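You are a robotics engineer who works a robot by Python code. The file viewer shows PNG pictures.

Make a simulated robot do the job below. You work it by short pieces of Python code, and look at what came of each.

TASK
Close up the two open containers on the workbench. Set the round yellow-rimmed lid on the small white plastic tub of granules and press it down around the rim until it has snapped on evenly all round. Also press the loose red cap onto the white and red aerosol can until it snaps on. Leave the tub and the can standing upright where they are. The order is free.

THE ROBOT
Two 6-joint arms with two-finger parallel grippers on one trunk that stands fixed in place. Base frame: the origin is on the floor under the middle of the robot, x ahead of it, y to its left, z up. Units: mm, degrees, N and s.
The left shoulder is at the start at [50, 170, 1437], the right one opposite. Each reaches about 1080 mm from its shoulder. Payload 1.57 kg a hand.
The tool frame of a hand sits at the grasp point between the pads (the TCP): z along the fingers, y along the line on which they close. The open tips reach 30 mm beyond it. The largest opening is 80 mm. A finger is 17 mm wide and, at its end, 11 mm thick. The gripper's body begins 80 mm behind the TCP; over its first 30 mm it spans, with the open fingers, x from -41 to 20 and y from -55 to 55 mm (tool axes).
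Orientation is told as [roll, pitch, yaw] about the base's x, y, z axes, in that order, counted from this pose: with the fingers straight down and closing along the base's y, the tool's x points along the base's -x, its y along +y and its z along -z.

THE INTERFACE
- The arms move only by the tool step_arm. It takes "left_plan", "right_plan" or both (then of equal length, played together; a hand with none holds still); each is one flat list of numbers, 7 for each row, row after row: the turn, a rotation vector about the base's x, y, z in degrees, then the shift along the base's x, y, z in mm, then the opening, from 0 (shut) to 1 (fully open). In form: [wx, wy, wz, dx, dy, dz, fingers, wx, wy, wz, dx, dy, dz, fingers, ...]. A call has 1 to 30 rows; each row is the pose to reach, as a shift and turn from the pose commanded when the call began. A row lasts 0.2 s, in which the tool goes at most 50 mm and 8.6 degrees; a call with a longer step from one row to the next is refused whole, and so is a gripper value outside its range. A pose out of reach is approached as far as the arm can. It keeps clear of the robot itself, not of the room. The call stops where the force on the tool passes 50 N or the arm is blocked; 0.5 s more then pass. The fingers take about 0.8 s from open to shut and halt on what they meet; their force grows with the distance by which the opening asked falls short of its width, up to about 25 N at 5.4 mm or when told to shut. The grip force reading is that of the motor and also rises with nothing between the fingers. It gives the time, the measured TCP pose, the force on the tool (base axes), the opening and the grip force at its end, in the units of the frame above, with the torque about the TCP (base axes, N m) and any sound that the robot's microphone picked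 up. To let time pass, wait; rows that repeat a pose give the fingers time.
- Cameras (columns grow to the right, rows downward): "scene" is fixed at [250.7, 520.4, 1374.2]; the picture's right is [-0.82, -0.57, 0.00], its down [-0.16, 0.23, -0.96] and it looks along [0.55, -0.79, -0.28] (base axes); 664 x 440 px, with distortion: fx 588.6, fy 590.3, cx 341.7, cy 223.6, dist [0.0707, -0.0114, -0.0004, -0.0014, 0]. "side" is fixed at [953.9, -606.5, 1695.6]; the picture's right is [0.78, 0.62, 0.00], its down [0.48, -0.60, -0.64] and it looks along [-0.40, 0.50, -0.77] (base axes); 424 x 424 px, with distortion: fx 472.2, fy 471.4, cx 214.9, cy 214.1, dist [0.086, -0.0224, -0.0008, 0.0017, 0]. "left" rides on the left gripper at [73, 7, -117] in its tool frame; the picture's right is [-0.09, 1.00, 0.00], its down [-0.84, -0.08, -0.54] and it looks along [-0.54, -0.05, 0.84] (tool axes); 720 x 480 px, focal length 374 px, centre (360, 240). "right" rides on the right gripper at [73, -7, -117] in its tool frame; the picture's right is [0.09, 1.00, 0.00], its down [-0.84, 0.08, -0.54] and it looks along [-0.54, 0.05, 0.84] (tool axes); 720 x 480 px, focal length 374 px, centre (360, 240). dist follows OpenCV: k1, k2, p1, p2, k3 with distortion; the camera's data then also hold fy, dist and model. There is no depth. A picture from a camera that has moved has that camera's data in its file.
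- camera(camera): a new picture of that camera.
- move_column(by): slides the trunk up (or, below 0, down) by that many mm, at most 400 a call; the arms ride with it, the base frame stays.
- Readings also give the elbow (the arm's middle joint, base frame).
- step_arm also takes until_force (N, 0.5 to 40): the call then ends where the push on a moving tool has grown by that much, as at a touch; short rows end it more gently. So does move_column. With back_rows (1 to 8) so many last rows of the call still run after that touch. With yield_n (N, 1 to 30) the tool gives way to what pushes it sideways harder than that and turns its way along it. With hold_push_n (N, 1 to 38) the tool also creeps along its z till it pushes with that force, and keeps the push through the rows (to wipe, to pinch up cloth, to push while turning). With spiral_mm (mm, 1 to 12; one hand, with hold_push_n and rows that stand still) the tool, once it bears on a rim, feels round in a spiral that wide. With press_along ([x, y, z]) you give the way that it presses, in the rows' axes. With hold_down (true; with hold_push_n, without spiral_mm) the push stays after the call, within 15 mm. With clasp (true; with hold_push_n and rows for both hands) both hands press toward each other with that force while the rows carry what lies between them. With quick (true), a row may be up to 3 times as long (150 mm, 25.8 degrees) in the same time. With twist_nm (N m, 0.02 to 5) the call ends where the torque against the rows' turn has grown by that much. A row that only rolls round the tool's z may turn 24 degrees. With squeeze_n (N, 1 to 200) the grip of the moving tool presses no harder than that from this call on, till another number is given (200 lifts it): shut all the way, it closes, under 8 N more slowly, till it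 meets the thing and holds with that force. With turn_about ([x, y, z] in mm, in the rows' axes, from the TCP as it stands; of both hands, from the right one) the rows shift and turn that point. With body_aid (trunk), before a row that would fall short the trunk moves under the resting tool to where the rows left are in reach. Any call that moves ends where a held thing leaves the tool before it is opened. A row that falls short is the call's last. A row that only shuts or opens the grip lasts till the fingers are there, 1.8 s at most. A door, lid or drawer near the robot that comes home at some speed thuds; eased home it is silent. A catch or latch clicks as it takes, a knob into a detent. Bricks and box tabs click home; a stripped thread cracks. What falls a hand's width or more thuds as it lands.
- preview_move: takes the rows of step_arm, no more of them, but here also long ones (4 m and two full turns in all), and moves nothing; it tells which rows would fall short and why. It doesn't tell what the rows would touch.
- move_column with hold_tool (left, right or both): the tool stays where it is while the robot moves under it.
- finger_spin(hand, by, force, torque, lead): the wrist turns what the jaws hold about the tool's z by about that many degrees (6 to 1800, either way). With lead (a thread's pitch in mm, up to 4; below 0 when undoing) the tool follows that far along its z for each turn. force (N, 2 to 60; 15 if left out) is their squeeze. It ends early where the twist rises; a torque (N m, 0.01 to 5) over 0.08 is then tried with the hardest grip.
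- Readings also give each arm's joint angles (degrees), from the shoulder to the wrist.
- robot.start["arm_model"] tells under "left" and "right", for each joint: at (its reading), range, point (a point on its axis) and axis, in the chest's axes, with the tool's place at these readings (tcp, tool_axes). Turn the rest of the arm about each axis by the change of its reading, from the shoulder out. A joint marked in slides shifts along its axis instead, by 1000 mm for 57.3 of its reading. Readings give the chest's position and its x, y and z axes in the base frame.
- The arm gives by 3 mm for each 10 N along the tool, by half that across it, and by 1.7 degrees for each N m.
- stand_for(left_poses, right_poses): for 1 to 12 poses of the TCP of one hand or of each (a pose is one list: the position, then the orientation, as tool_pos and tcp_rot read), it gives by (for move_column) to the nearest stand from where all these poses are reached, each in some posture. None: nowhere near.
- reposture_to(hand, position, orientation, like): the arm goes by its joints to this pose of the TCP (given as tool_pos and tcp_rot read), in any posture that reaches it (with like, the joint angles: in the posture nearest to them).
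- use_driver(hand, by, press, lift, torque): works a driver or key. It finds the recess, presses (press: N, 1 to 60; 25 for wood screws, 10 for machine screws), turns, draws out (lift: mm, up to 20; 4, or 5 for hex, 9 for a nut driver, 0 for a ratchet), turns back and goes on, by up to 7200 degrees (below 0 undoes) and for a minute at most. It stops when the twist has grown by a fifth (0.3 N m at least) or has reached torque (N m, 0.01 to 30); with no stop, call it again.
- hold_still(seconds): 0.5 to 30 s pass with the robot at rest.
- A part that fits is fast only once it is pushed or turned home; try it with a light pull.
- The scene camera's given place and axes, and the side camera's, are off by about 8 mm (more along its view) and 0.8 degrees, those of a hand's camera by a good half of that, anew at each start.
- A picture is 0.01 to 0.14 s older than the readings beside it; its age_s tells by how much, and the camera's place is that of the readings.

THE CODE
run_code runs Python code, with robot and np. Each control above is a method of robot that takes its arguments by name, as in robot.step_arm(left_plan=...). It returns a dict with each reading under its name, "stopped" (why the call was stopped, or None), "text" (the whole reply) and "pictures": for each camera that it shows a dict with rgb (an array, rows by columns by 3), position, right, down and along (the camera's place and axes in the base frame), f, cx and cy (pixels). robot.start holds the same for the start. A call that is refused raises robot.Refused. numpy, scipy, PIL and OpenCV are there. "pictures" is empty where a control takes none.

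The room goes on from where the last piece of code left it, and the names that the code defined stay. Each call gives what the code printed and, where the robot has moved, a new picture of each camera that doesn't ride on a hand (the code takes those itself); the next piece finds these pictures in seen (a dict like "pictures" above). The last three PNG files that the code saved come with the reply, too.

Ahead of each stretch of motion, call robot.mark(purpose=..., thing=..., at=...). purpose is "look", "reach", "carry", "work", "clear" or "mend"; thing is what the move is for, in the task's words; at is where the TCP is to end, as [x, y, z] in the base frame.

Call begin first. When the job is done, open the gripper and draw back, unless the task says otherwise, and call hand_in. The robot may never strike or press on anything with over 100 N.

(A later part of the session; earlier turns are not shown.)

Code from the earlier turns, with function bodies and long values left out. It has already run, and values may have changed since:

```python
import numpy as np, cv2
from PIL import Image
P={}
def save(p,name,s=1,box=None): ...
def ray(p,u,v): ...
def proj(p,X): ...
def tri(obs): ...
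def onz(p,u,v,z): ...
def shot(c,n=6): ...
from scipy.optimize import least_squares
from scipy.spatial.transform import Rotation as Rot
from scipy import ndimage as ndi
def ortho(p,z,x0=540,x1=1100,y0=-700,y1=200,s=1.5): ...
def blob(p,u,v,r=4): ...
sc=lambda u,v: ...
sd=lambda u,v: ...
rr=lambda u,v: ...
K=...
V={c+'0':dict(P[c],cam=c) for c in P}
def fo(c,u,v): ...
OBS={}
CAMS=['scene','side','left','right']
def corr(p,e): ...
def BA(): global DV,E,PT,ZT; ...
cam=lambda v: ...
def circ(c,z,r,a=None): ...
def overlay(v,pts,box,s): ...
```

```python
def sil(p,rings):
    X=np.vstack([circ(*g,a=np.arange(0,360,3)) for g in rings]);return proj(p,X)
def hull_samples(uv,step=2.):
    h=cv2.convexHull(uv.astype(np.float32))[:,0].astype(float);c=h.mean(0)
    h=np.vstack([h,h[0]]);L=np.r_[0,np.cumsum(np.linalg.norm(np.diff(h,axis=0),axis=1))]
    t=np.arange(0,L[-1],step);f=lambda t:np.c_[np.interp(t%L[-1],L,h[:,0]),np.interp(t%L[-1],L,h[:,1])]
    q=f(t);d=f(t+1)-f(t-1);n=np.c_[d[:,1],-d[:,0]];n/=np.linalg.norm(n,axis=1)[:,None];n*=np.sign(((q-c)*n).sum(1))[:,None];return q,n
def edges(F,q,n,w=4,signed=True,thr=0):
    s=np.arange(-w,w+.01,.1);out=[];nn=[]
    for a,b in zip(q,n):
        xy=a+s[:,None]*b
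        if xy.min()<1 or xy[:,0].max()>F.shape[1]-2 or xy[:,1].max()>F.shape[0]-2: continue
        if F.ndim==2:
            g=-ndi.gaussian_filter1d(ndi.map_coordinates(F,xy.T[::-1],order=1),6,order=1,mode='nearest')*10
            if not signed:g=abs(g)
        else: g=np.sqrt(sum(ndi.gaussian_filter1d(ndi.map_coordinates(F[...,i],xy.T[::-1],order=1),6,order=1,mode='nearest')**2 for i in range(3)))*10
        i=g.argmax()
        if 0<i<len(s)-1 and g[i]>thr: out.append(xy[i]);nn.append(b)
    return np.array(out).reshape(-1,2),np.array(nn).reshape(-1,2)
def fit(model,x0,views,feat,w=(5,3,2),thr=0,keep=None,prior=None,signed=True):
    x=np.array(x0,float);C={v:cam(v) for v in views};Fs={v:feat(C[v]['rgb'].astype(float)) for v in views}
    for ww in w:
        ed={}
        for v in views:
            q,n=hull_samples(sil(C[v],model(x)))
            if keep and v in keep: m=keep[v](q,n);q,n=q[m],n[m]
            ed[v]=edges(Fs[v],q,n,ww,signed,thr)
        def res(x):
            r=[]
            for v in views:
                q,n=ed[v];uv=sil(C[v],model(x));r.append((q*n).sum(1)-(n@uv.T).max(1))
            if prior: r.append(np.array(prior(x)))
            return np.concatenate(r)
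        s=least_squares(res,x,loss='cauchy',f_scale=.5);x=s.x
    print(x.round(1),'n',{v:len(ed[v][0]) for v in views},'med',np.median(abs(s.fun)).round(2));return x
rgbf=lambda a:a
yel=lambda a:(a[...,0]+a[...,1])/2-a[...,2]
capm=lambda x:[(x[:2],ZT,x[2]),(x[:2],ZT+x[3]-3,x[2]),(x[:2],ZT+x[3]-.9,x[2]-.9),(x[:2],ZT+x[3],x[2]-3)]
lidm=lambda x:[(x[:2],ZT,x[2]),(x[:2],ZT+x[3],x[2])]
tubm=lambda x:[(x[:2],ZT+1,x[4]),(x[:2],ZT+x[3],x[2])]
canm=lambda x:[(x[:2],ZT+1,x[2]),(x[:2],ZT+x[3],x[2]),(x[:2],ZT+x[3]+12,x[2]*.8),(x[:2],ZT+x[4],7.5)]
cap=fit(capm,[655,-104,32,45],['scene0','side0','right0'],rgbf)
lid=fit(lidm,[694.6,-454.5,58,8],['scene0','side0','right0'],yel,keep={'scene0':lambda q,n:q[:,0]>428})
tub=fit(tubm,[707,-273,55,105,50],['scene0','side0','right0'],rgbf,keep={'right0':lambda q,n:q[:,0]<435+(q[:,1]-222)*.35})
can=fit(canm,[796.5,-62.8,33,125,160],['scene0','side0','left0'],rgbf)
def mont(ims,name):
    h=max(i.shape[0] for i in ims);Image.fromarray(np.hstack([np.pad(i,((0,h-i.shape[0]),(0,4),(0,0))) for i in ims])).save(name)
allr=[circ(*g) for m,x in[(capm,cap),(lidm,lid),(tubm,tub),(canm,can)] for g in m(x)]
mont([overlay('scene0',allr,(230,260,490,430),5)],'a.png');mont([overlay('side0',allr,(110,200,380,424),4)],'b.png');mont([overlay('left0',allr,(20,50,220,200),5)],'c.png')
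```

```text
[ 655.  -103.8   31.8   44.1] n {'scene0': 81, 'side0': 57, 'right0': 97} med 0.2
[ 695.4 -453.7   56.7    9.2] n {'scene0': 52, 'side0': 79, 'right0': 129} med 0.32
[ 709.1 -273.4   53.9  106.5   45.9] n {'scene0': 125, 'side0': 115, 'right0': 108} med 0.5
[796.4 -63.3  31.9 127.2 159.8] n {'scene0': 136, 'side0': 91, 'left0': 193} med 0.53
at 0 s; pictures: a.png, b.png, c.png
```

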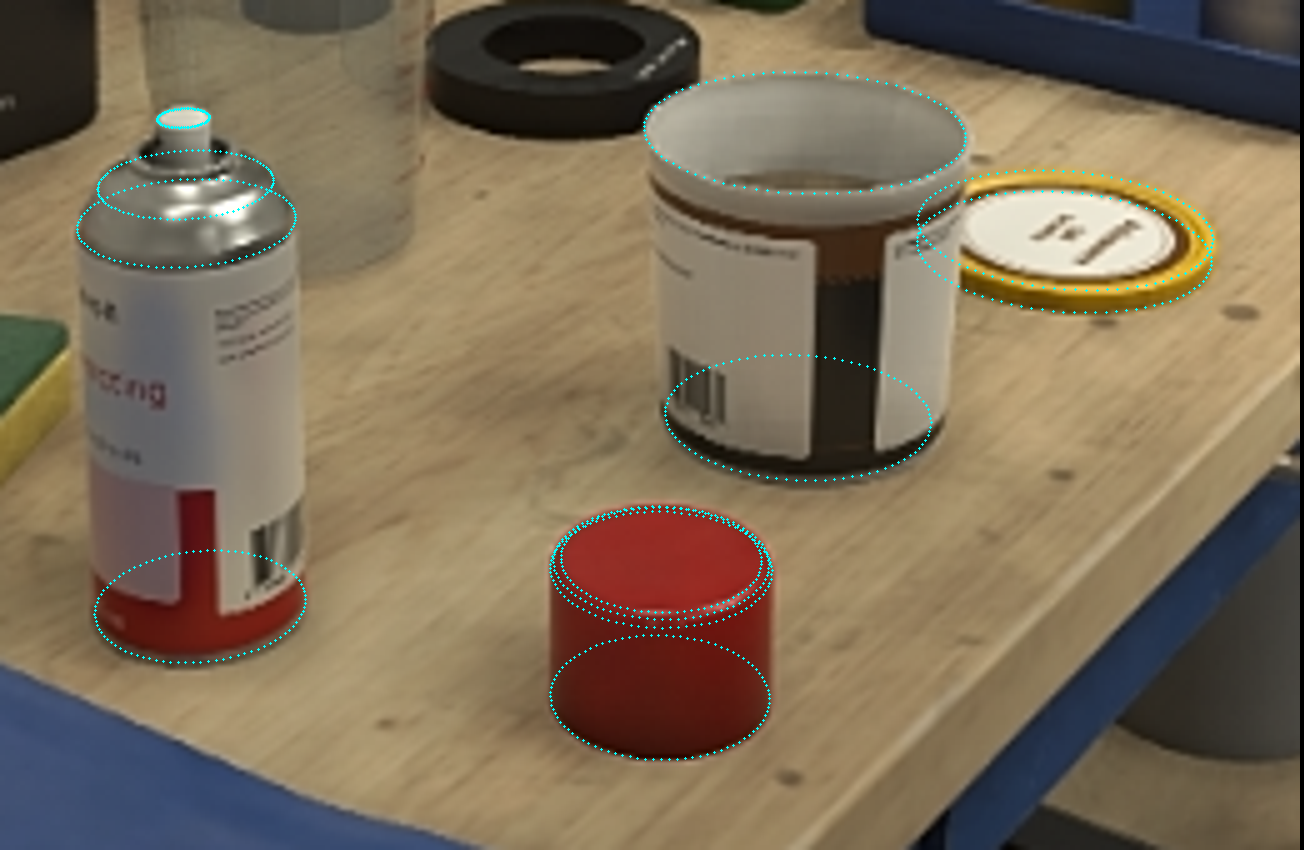

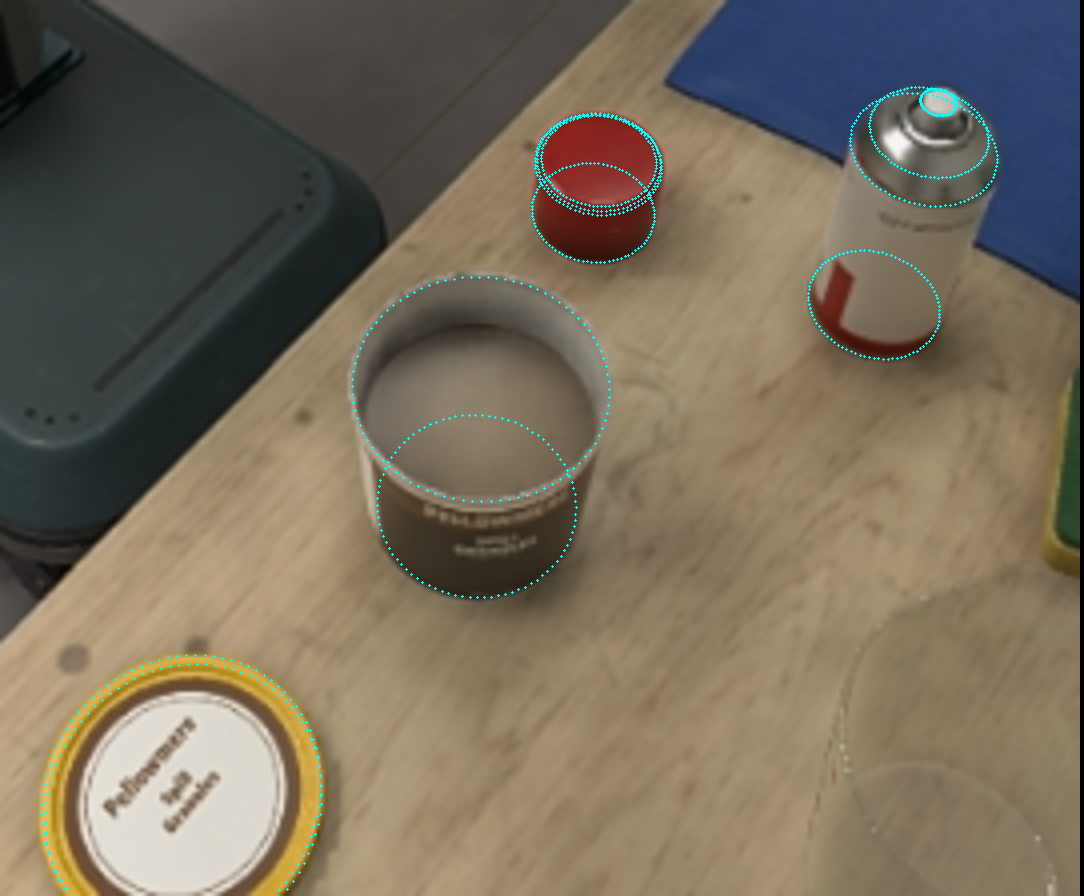

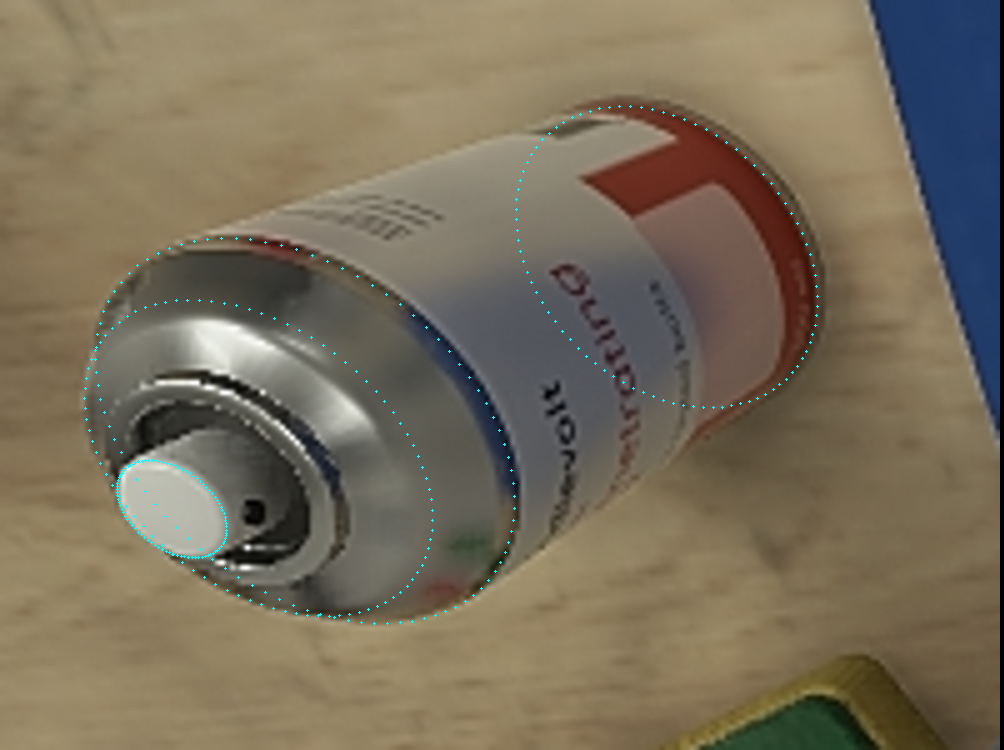

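```python
last=robot.start
def show(r,hands=('left','right')):
    global last;last=r
    print('t',r['t'],'stopped',r['stopped'])
    for h in hands: print(' ',h,r[h+'_tool_pos'],r[h+'_tcp_rot'],'F',r[h+'_contact_force'],'T',r[h+'_ft_torque'],'w',r[h+'_grip_width'],r[h+'_grasp_force'])
    for l in r['text'].split('\n'):
        if not l.startswith(('t:','left_','right_','chest','trunk')): print('  >',l)
    return r
def rows(d,yaw,g0,g1,n):
    out=[]
    for i in range(1,n+1):
        t=i/n;s=(1-np.cos(np.pi*t))/2
        out+=[0,0,yaw*s,d[0]*s,d[1]*s,0,g0+(g1-g0)*min(1,t*1.5)]
    return [float(a) for a in out]
def nrows(d,yaw): return int(max(2,np.ceil(np.hypot(*d[:2])*1.571/42),np.ceil(abs(yaw)*1.571/8.4)))
def Rtool(rot): return Rot.from_euler('xyz',rot,degrees=True).as_matrix()@np.diag([-1,1,-1.])
def grab(c,name):
    p=shot(c,6);V[name]=dict(p,cam=c,rd={k:v for k,v in last.items() if k.startswith(('left_','right_'))});return p
for v in V: V[v]['rd']={k:v_ for k,v_ in robot.start.items() if k.startswith(('left_','right_'))}
d=np.array([655,-103.8])-np.array(last['left_tool_pos'][:2])
robot.mark(purpose='reach',thing='red cap',at=[655,-104,942])
show(robot.step_arm(left_plan=rows(d,0,1,1,nrows(d,0))))
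grab('left','left1');grab('scene','scene1');grab('side','side1')
def fingers(rd,h):
    R=Rtool(rd[h+'_tcp_rot']);w=rd[h+'_grip_width']/2;pts=[]
    for s in(-1,1):
        for x in(-8.5,8.5):
            for y in (w,w+11): pts+=[[x,s*y,z] for z in np.arange(-20 if y==w else 20,30.1,2)]
            pts+=[[x,s*y,30] for y in np.linspace(w,w+11,8)]
        for y in(w,w+11): pts+=[[x,s*y,30] for x in np.linspace(-8.5,8.5,10)]
    return np.array(pts)@R.T+rd[h+'_tool_pos']
mont([overlay('left1',allr+[fingers(last,'left')]+[np.array(list(PT.values()))],(0,0,720,480),2)],'a.png')
mont([overlay('right0',[fingers(V['right0']['rd'],'right')],(160,130,560,330),3.5)],'b.png')
```

```text
t 2.8 stopped None
  left [656.7, -103.8, 1215.9] [0.0, 0.2, -0.1] F [-0.1, 0.1, -0.7] T [-0.01, -0.02, -0.02] w 79.9 0.1
  right [497.6, -383.4, 1215.3] [0.1, 0.1, 0.0] F [0.6, -0.1, -0.2] T [0.02, 0.02, 0.01] w 79.7 0.0
  > left joints allow a turn about the tool's z of: [190.0, -140.0]
at 3 s; pictures: scene, side, a.png, b.png
```

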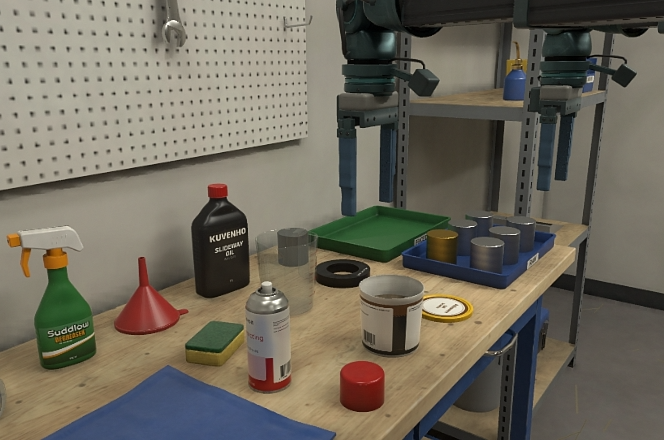

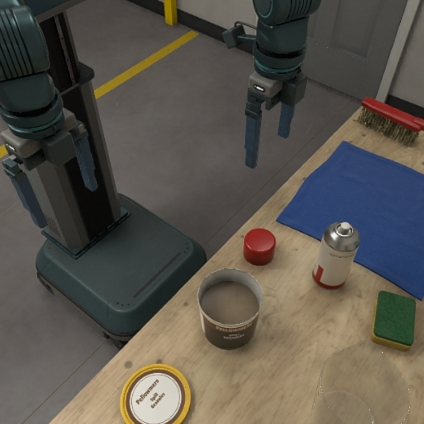

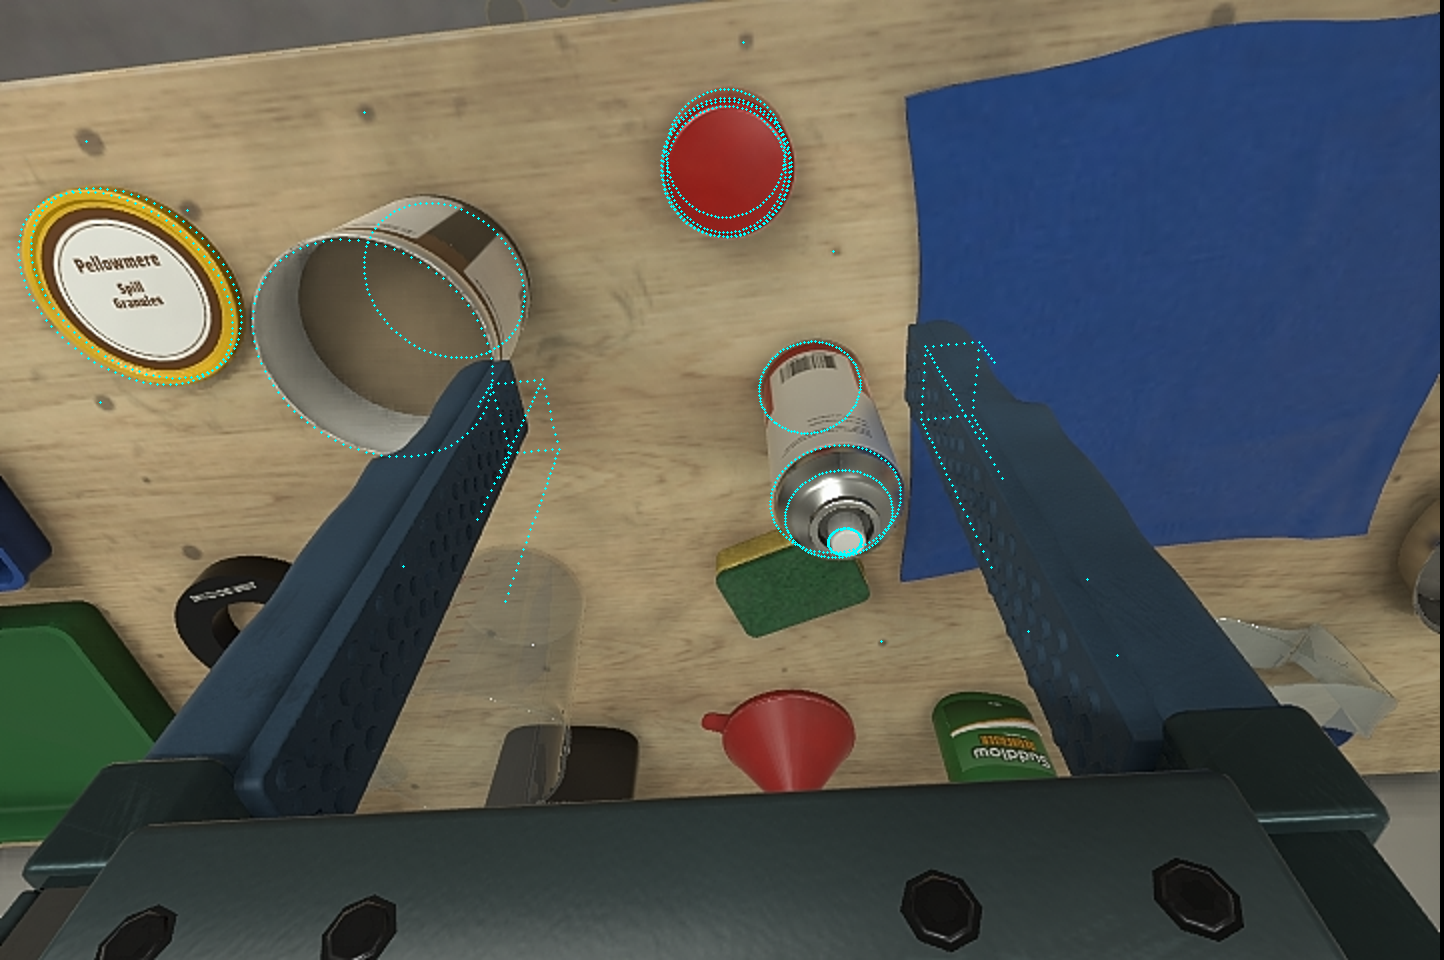

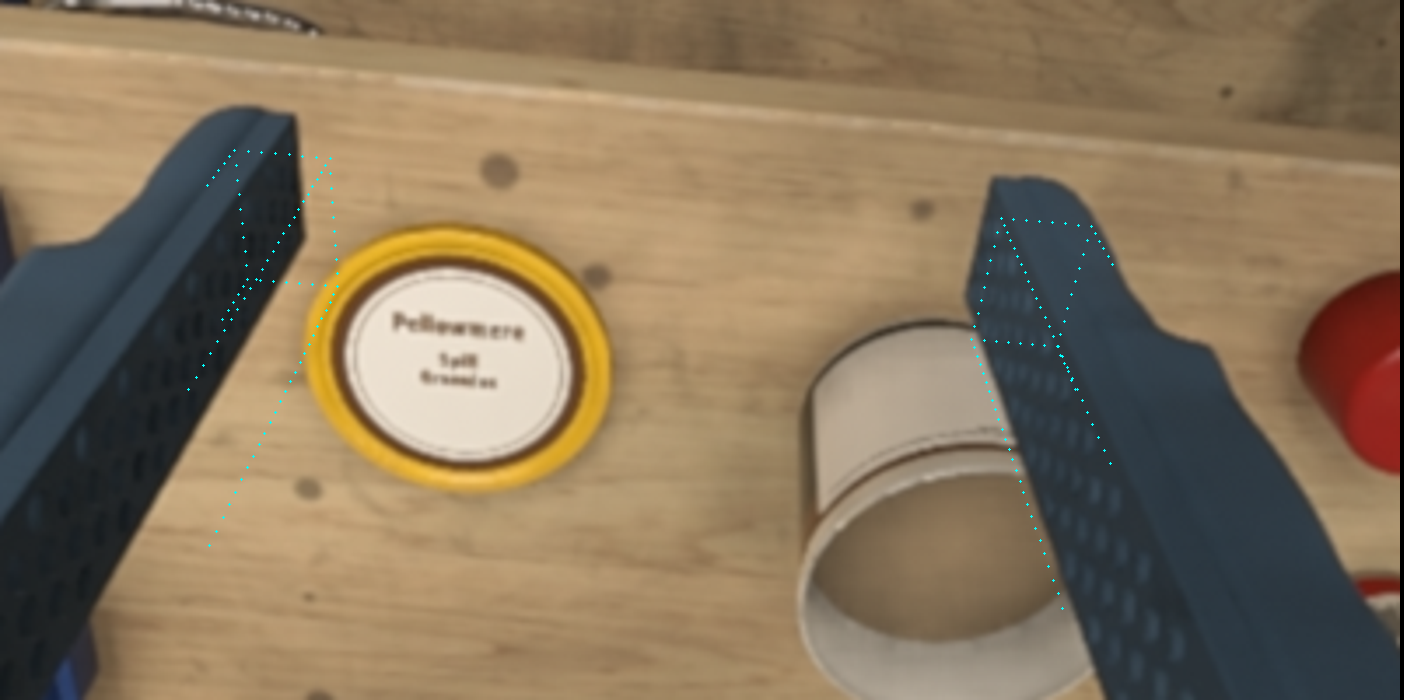

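```python
mont([overlay('left1',[],(230,170,290,230),10),overlay('left1',[],(435,150,495,210),10)],'a.png')
mont([overlay('right0',[],(210,150,270,210),10),overlay('right0',[],(420,170,480,230),10)],'b.png')
f=[fingers(last,'left'),fingers(last,'right')]
mont([overlay('scene1',f,(330,160,410,230),8),overlay('side1',f,(230,105,310,175),8)],'c.png')
```

```text
at 3 s; pictures: a.png, b.png, c.png
```

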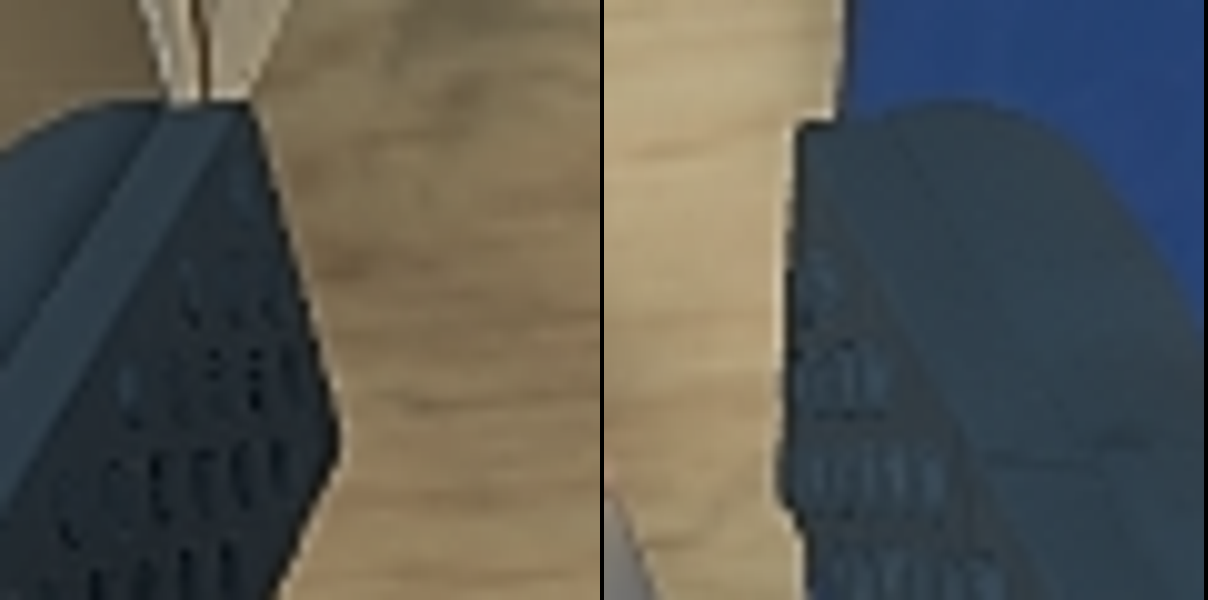

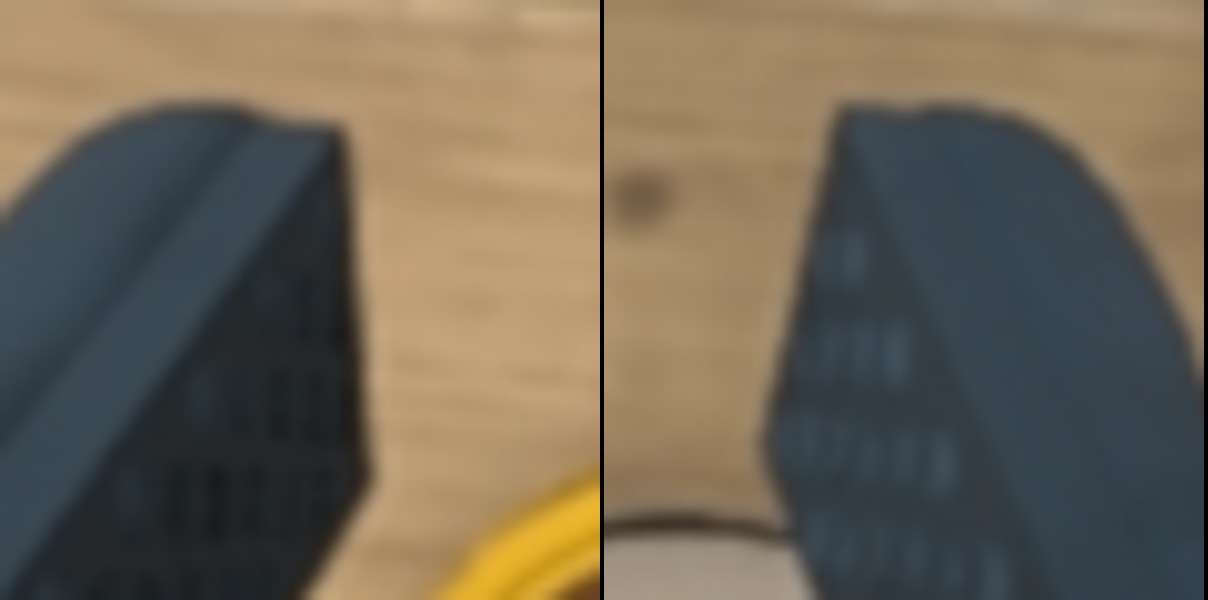

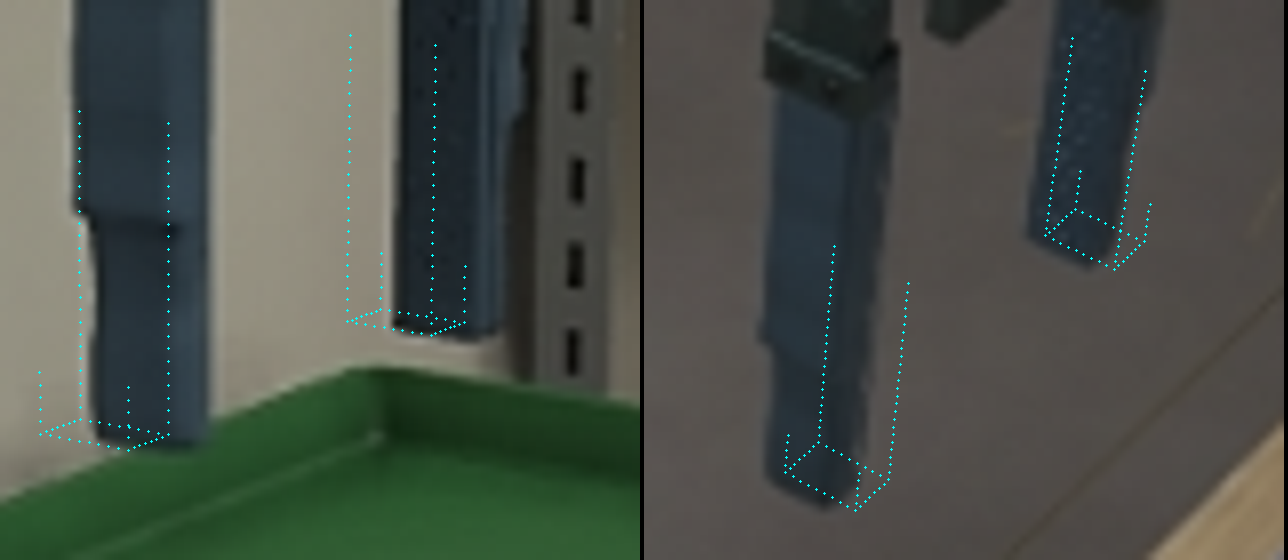

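```python
FO=[('left1','left',1,-1,(254.6,179.6)),('left1','left',-1,-1,(263.9,214.5)),('left1','left',1,1,(453.6,161.8)),('left1','left',-1,1,(452.0,198.5)),
('right0','right',1,-1,(244.1,162.0)),('right0','right',-1,-1,(246.9,197.8)),('right0','right',1,1,(442.9,179.7)),('right0','right',-1,1,(435.1,214.3)),
('scene1','left',-1,-1,(378.5,200.5)),('scene1','left',1,1,(355.9,214.5)),('side1','left',1,1,(277.4,134.2)),('side1','left',-1,1,(285.7,138.4))]
def BA(quiet=False):
    global E,ZT,PT,DV,FG
    ks=list(OBS);vs=[v for v in V if V[v]['cam'] in('left','right')]
    def un(x):
        E={c:x[6*i:6*i+6] for i,c in enumerate(CAMS)};zt=x[24];pt={k:np.r_[x[25+2*i:27+2*i],zt] for i,k in enumerate(ks)}
        n=25+2*len(ks);dv={v:x[n+6*i:n+6*i+6] for i,v in enumerate(vs)}
        return E,zt,pt,dv,x[-4:]
    lab=[]
    def res(x):
        E,zt,pt,dv,g=un(x);r=[];lab.clear()
        C={v:corr(p,E[p['cam']]+dv.get(v,0)) for v,p in V.items()}
        for k in ks:
            for v,uv in OBS[k].items(): r+=list((proj(C[v],pt[k])[0]-uv)/0.35);lab.extend([(k,v)]*2)
        for v,h,sx,sy,uv in FO:
            rd=V[v]['rd'];X=Rtool(rd[h+'_tcp_rot'])@np.array([sx*(8.5+g[0])+g[1],sy*(rd[h+'_grip_width']/2+g[2]),30+g[3]])+rd[h+'_tool_pos']
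            r+=list((proj(corr(V[v],E[V[v]['cam']]),X)[0]-uv)/(0.4 if V[v]['cam']==h else .9));lab.extend([('f',v)]*2)
        r+=list(g/np.array([.4,.3,.4,.5]))
        for c in CAMS:
            s=np.array([5,5,8,.5,.5,.5])*(1 if c in('scene','side') else .55);r+=list(E[c]/s)
        for v in vs: r+=list(dv[v]/np.array([.5,.5,.5,.08,.08,.08]))
        if ZOBS: r.append((zt-ZOBS)/.6)
        return np.array(r)
    x0=np.r_[np.zeros(24),898,np.concatenate([onz(V[next(iter(OBS[k]))],*next(iter(OBS[k].values())),898)[:2] for k in ks]),np.zeros(6*len(vs)+4)]
    s=least_squares(res,x0,loss='soft_l1',f_scale=2);E,ZT,PT,DV,FG=un(s.x)
    sd_=np.sqrt(np.diag(np.linalg.inv(s.jac.T@s.jac)))
    if not quiet:
        for i,c in enumerate(CAMS): print(c,E[c].round(2),'+-',sd_[6*i:6*i+6].round(2))
    print('table',ZT.round(1),sd_[24].round(1),'rms',np.sqrt(np.mean(s.fun**2)).round(2),'fg',FG.round(2),'bad',[(l,round(f,1)) for l,f in zip(lab,s.fun) if abs(f)>2.5])
ZOBS=None
np.set_printoptions(suppress=True)
for k,uv,r in[('A',(90,142),9),('C',(365,113),6),('D',(746,41),6),('E',(836,251),4),('F',(105,402),6),('J',(883,642),4)]:
    OBS[k]['left1']=blob(V['left1'],uv[0]/2-.5,uv[1]/2-.5,r)
OBS['M']={'left1':blob(V['left1'],192/2-.5,552/2-.5,6),'right0':blob(V['right0'],*rr(64,480),5)}
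BA();print(DV)
def refit():
    global cap,lid,tub,can,allr
    cap=fit(capm,cap,['scene0','side0','right0','left1'],rgbf)
    lid=fit(lidm,lid,['scene0','side0','right0','left1'],yel,keep={'scene0':lambda q,n:q[:,0]>428})
    can=fit(canm,can,['scene0','side0','left0','left1'],rgbf)
sh=PT['C'][:2]-[615.5,-289]
for o in(cap,lid,tub,can): o[:2]+=sh
print(sh);refit()
```

```text
scene [ -7.38  -2.35 -13.48   0.09  -0.12   0.05] +- [1.69 1.57 2.28 0.09 0.1  0.06]
side [-3.7  -3.92 -2.83  0.41  0.01 -0.24] +- [3.25 3.79 2.44 0.25 0.2  0.14]
left [ 4.11  3.9   6.09 -0.19 -0.44  0.03] +- [0.4  0.55 1.14 0.14 0.13 0.08]
right [ 3.23  4.76  7.64  0.18  0.12 -0.22] +- [0.43 0.59 1.17 0.15 0.14 0.09]
table 899.4 1.3 rms 0.57 fg [-0.33  0.09  0.71  0.07] bad []
{'left0': array([ 0.04066574,  0.08491037, -0.08454847, -0.02508601, -0.00129462,
        0.00738852]), 'right0': array([ 0.19956678,  0.05145617,  0.08695128,  0.02184702,  0.02090467,
       -0.00782003]), 'left1': array([-0.31345475,  0.00417184, -0.06788315,  0.00797511, -0.05249154,
       -0.05580839])}
[6.60259188 3.93938101]
[660.6 -99.7  31.8  44.1] n {'scene0': 82, 'side0': 57, 'right0': 97, 'left1': 110} med 0.2
[ 700.7 -449.8   56.8    9. ] n {'scene0': 52, 'side0': 79, 'right0': 129, 'left1': 163} med 0.22
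[801.5 -58.6  32.  127.3 159.9] n {'scene0': 137, 'side0': 91, 'left0': 194, 'left1': 144} med 0.51
at 3 s; pictures: none, as the robot has not moved
```

```python
robot.mark(purpose='reach',thing='red cap',at=[661,-100,945])
show(robot.move_column(by=-200))
grab('left','left2');grab('right','right2');grab('scene','scene2');grab('side','side2')
allr=[circ(*g) for m,x in[(capm,cap),(lidm,lid),(tubm,tub),(canm,can)] for g in m(x)]
kp=lambda:np.array(list(PT.values()))
mont([overlay('left2',allr+[fingers(last,'left'),kp()],(0,0,720,480),2)],'a.png')
mont([overlay('right2',allr+[fingers(last,'right'),kp()],(0,0,720,480),2)],'b.png')
```

```text
t 5.5 stopped None
  left [654.7, -104.2, 1015.7] [0.0, 0.2, -0.1] F [0.1, -0.4, 0.2] T [0.01, 0.04, 0.0] w 79.9 0.0
  right [497.9, -384.2, 1017.1] [0.1, 0.1, 0.1] F [0.4, 0.8, -0.4] T [0.01, -0.01, 0.0] w 79.7 0.1
at 6 s; pictures: scene, side, a.png, b.png
```

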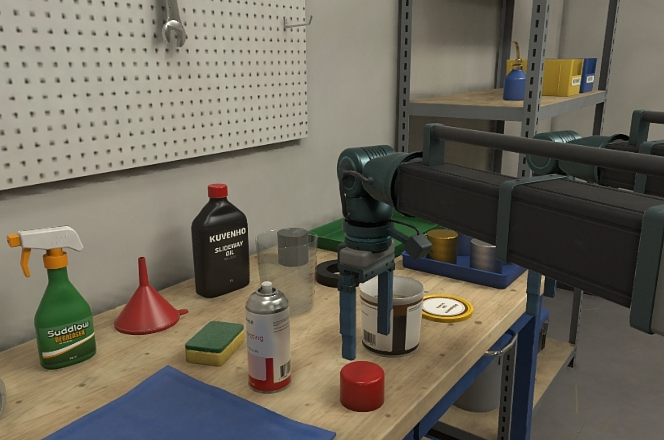

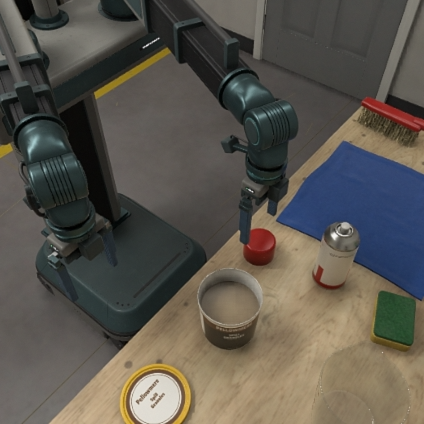

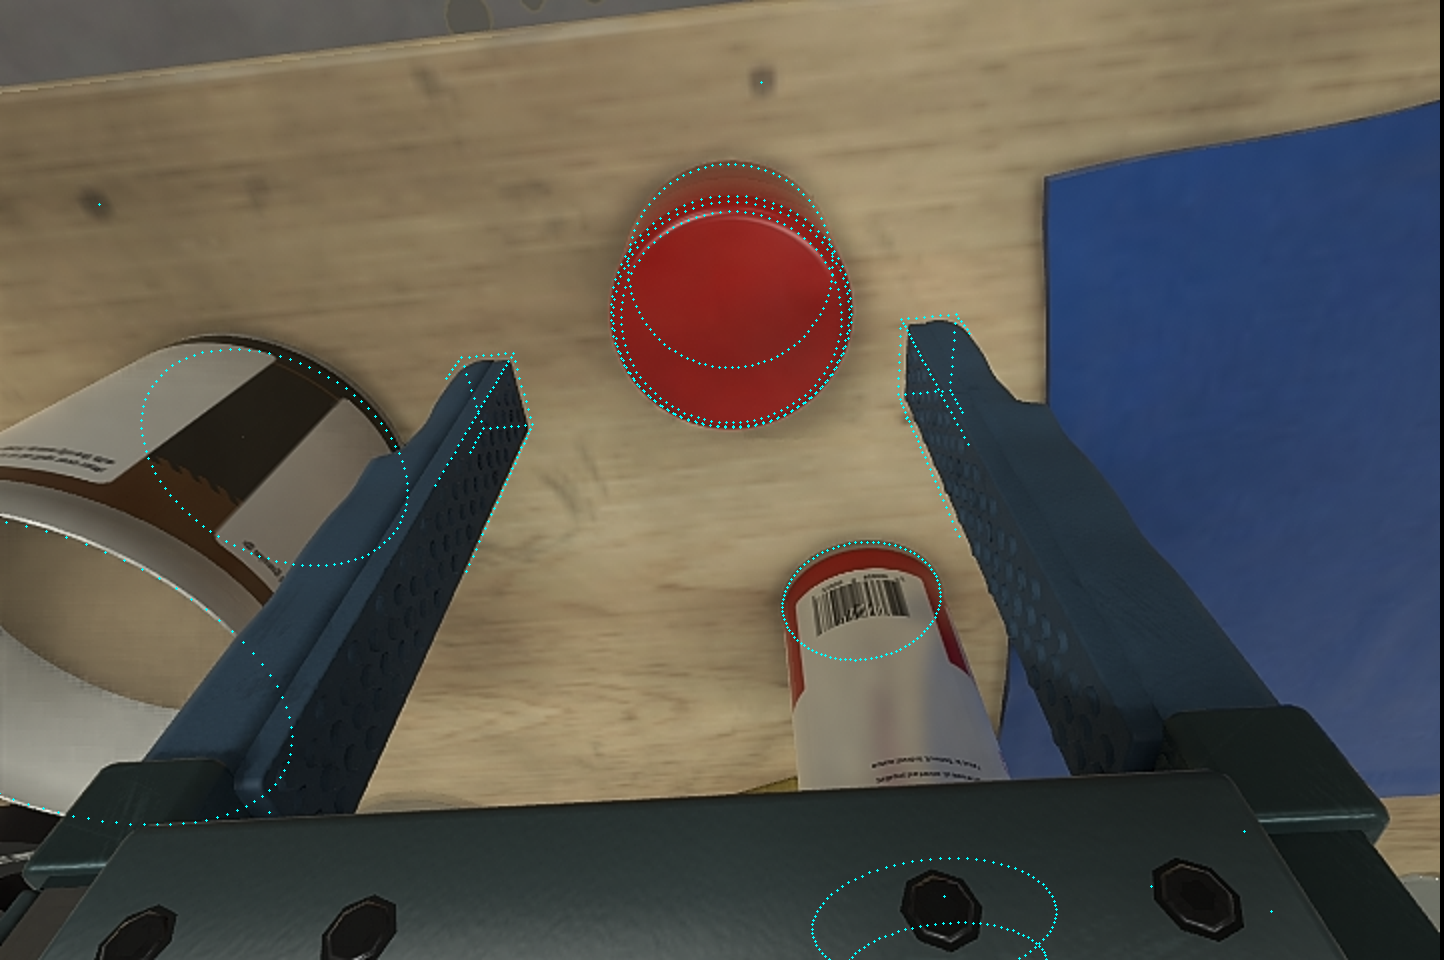

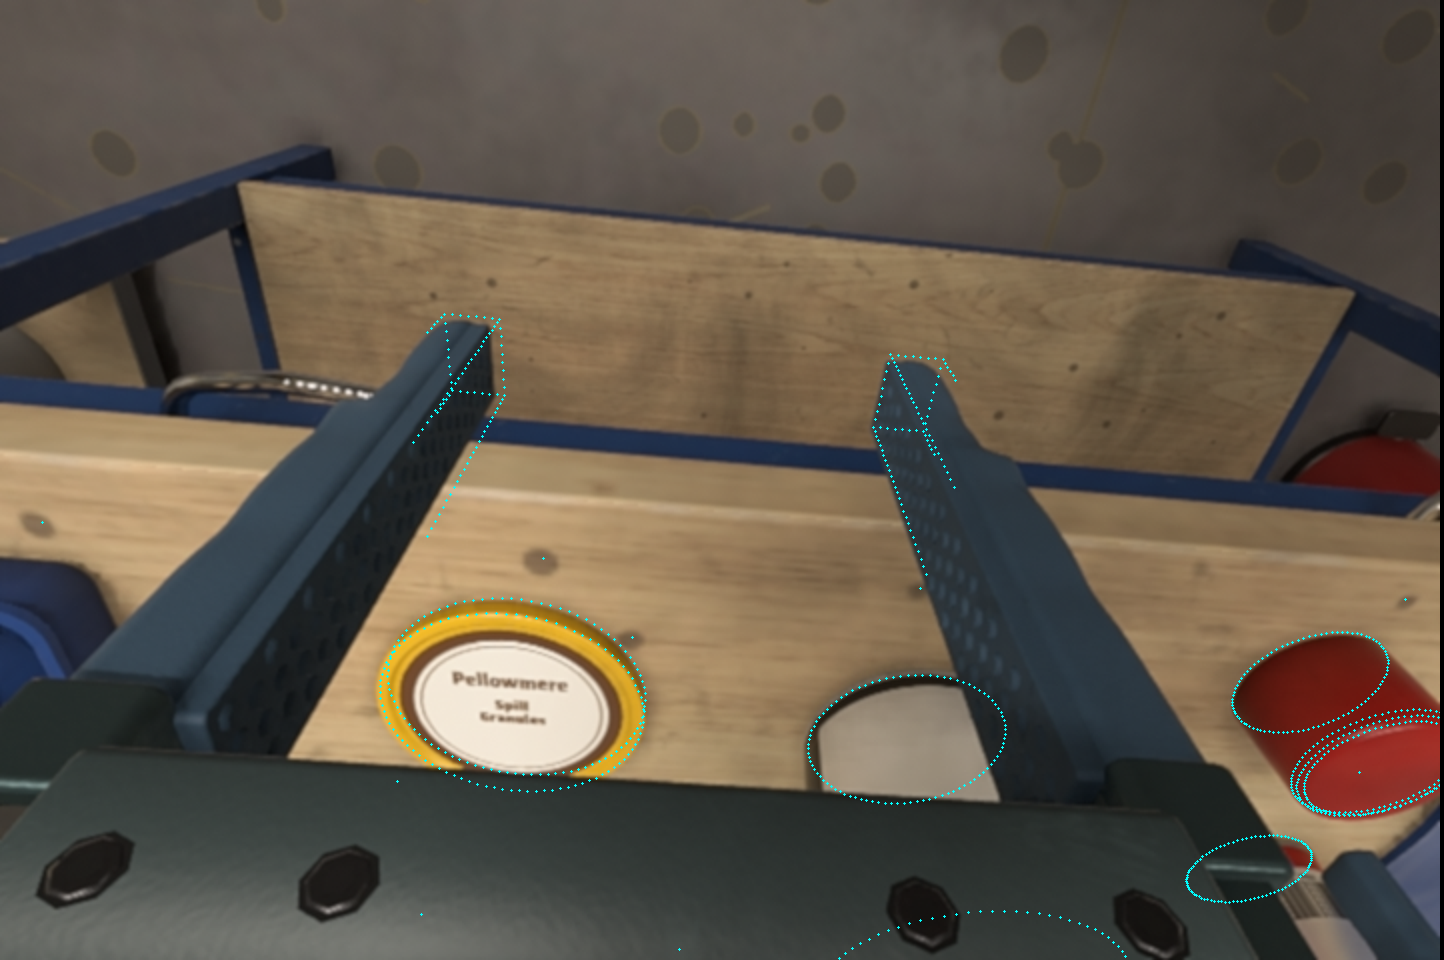

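```python
for k,uv,r in[('C',(95,204),10),('D',(762,82),10)]: OBS[k]['left2']=blob(V['left2'],uv[0]/2-.5,uv[1]/2-.5,r)
for k,uv,r in[('A',(540,561),11),('L',(38,524),11),('D',(1406,602),6)]: OBS[k]['right2']=blob(V['right2'],uv[0]/2-.5,uv[1]/2-.5,r)
def corr(p,e):
    R=np.c_[p['right'],p['down'],p['along']];U,_,Vt=np.linalg.svd(R);R=U@Vt
    R2=R@Rot.from_rotvec(np.radians(e[3:6])).as_matrix()
    q=dict(p);q['position']=np.array(p['position'])+R@e[:3];q['right'],q['down'],q['along']=R2.T
    q['f']=p['f']*(1+e[6]/100);q['fy']=p.get('fy',p['f'])*(1+e[6]/100);return q
def BA(quiet=False,sf=1.):
    global E,ZT,PT,DV,FG
    ks=list(OBS);used={v for k in ks for v in OBS[k]};vs=[v for v in V if V[v]['cam'] in('left','right') and v in used]
    def un(x):
        E={c:x[7*i:7*i+7] for i,c in enumerate(CAMS)};zt=x[28];pt={k:np.r_[x[29+2*i:31+2*i],zt] for i,k in enumerate(ks)}
        n=29+2*len(ks);dv={v:np.r_[x[n+6*i:n+6*i+6],0] for i,v in enumerate(vs)}
        return E,zt,pt,dv,x[-4:]
    lab=[]
    def res(x):
        E,zt,pt,dv,g=un(x);r=[];lab.clear()
        C={v:corr(V[v],E[V[v]['cam']]+dv.get(v,0)) for v in used}
        for k in ks:
            for v,uv in OBS[k].items(): r+=list((proj(C[v],pt[k])[0]-uv)/0.35);lab.extend([(k,v)]*2)
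        for v,h,sx,sy,uv in FO:
            rd=V[v]['rd'];X=Rtool(rd[h+'_tcp_rot'])@np.array([sx*(8.5+g[0])+g[1],sy*(rd[h+'_grip_width']/2+g[2]),30+g[3]])+rd[h+'_tool_pos']
            r+=list((proj(corr(V[v],E[V[v]['cam']]),X)[0]-uv)/(0.4 if V[v]['cam']==h else 1.1));lab.extend([('f',v)]*2)
        r+=list(g/np.array([.4,.3,.4,.5]))
        for c in CAMS:
            s=np.r_[np.array([5,5,8,.5,.5,.5])*(1 if c in('scene','side') else .55),sf];r+=list(E[c]/s)
        for v in vs: r+=list(dv[v][:6]/np.array([.8,.8,.8,.08,.08,.08]))
        if ZOBS: r.append((zt-ZOBS)/.6)
        return np.array(r)
    x0=np.r_[np.zeros(28),898,np.concatenate([onz(V[next(iter(OBS[k]))],*next(iter(OBS[k].values())),898)[:2] for k in ks]),np.zeros(6*len(vs)+4)]
    s=least_squares(res,x0,loss='soft_l1',f_scale=2);E,ZT,PT,DV,FG=un(s.x)
    sd_=np.sqrt(np.diag(np.linalg.inv(s.jac.T@s.jac)))
    if not quiet:
        for i,c in enumerate(CAMS): print(c,E[c].round(2),'+-',sd_[7*i:7*i+7].round(2))
    print('table',ZT.round(1),sd_[28].round(1),'cost',s.cost.round(1),'fg',FG.round(2),'bad',[(l,round(f,1)) for l,f in zip(lab,s.fun) if abs(f)>2.5])
for sf in(.01,1):
    BA(sf=sf);print({k:v.round(2) for k,v in DV.items()});refit()
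    fit(capm,cap,['left2','left1'],rgbf)
print(last['left_joint angles'],last['chest position'],last['trunk travel left (down, up)'])
```

```text
scene [ -7.16  -2.2  -11.97   0.1   -0.11   0.05  -0.  ] +- [1.73 1.65 2.06 0.09 0.1  0.06 0.01]
side [-3.2  -3.59 -2.15  0.44 -0.03 -0.22 -0.  ] +- [3.37 3.89 2.31 0.25 0.21 0.15 0.01]
left [ 4.17  3.9   6.8  -0.15 -0.47  0.02 -0.  ] +- [0.39 0.55 1.15 0.14 0.13 0.08 0.01]
right [ 3.08  4.74  8.36  0.2   0.16 -0.21  0.  ] +- [0.37 0.59 1.16 0.15 0.12 0.08 0.01]
table 899.9 1.2 cost 22.8 fg [-0.37  0.1   0.53  0.06] bad []
{'left0': array([-0.22,  0.12, -0.38, -0.01, -0.03,  0.  ,  0.  ]), 'right0': array([ 0.27,  0.31, -0.22,  0.01,  0.01, -0.01,  0.  ]), 'left1': array([-0.55,  0.11, -0.49,  0.01, -0.03, -0.06,  0.  ]), 'left2': array([-0.07,  0.13,  0.5 , -0.01,  0.01,  0.  ,  0.  ]), 'right2': array([ 0.46, -0.3 ,  0.59,  0.02,  0.03,  0.01,  0.  ])}
[660.4 -99.9  31.8  44. ] n {'scene0': 82, 'side0': 57, 'right0': 97, 'left1': 110} med 0.2
[ 700.5 -449.5   56.7    9. ] n {'scene0': 52, 'side0': 79, 'right0': 129, 'left1': 163} med 0.21
[801.3 -59.   32.  126.9 159.5] n {'scene0': 137, 'side0': 91, 'left0': 195, 'left1': 145} med 0.53
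[659.7 -99.7  31.5  47. ] n {'left2': 201, 'left1': 110} med 0.2
scene [-6.33 -2.08 -9.83  0.12 -0.17  0.04 -0.34] +- [1.87 1.87 5.28 0.11 0.12 0.07 0.58]
side [-3.   -3.4  -0.08  0.46 -0.04 -0.23 -0.24] +- [3.39 3.88 5.79 0.25 0.21 0.15 0.7 ]
left [ 3.95  3.98  7.7  -0.12 -0.39  0.01 -0.42] +- [0.44 0.55 1.52 0.14 0.15 0.08 0.39]
right [ 3.02  4.68  8.45  0.19  0.19 -0.23  0.03] +- [0.4  0.59 1.55 0.15 0.13 0.08 0.45]
table 899.9 1.2 cost 21.8 fg [-0.39  0.1   0.47  0.04] bad []
{'left0': array([-0.14,  0.18, -0.28, -0.02, -0.02, -0.01,  0.  ]), 'right0': array([ 0.28,  0.2 , -0.42,  0.01,  0.01, -0.02,  0.  ]), 'left1': array([-0.7 ,  0.23, -0.05,  0.  , -0.04, -0.06,  0.  ]), 'left2': array([-0.03,  0.12,  0.33, -0.01,  0.  ,  0.  ,  0.  ]), 'right2': array([ 0.52, -0.34,  0.46,  0.02,  0.03,  0.  ,  0.  ])}
[660.3 -99.8  31.8  44. ] n {'scene0': 82, 'side0': 57, 'right0': 97, 'left1': 110} med 0.2
[ 700.5 -449.3   56.7    9. ] n {'scene0': 52, 'side0': 79, 'right0': 129, 'left1': 163} med 0.21
[801.3 -58.8  31.9 126.8 159.3] n {'scene0': 136, 'side0': 91, 'left0': 194, 'left1': 145} med 0.52
[659.5 -99.6  31.5  47.2] n {'left2': 201, 'left1': 110} med 0.2
[-24.4, 0.0, 6.8, 8.3, 0.0, -90.1, 24.4] [0.5, -0.6, 1236.4] [-742.0, 228.0]
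at 6 s; pictures: none, as the robot has not moved
```

```python
BA(quiet=True,sf=.2)
robot.mark(purpose='reach',thing='red cap',at=[660,-100,945])
show(robot.step_arm(left_plan=rows([5,4.2],0,1,1,2)),['left'])
show(robot.move_column(by=-71),['left'])
if not last['stopped']: show(robot.step_arm(left_plan=[0,0,0,0,0,0,0]))
grab('left','left3')
mont([overlay('left3',[circ(*g) for g in capm(cap)]+[fingers(last,'left'),kp()],(0,0,720,480),2)],'a.png')
```

```text
table 899.9 1.2 cost 22.6 fg [-0.38  0.1   0.51  0.06] bad []
t 6.4 stopped None
  left [660.8, -100.3, 1015.5] [0.0, 0.2, -0.1] F [-0.7, 0.2, -0.7] T [0.01, -0.02, 0.01] w 79.9 0.1
  > left joints allow a turn about the tool's z of: [190.0, -140.0]
t 7.8 stopped None
  left [660.8, -100.3, 944.0] [0.0, 0.2, -0.1] F [-0.3, -0.8, 0.5] T [0.0, 0.01, 0.02] w 79.9 0.0
t 8.9 stopped None
  left [660.7, -100.1, 944.0] [-0.2, 0.2, -0.1] F [-0.5, -0.4, 0.0] T [0.05, 0.0, 0.04] w 65.2 25.2
  right [499.3, -384.3, 944.0] [0.1, 0.1, 0.0] F [0.2, 0.3, 0.6] T [0.0, 0.0, 0.03] w 79.7 0.1
  > left joints allow a turn about the tool's z of: [190.0, -140.0]
at 9 s; pictures: scene, side, a.png
```

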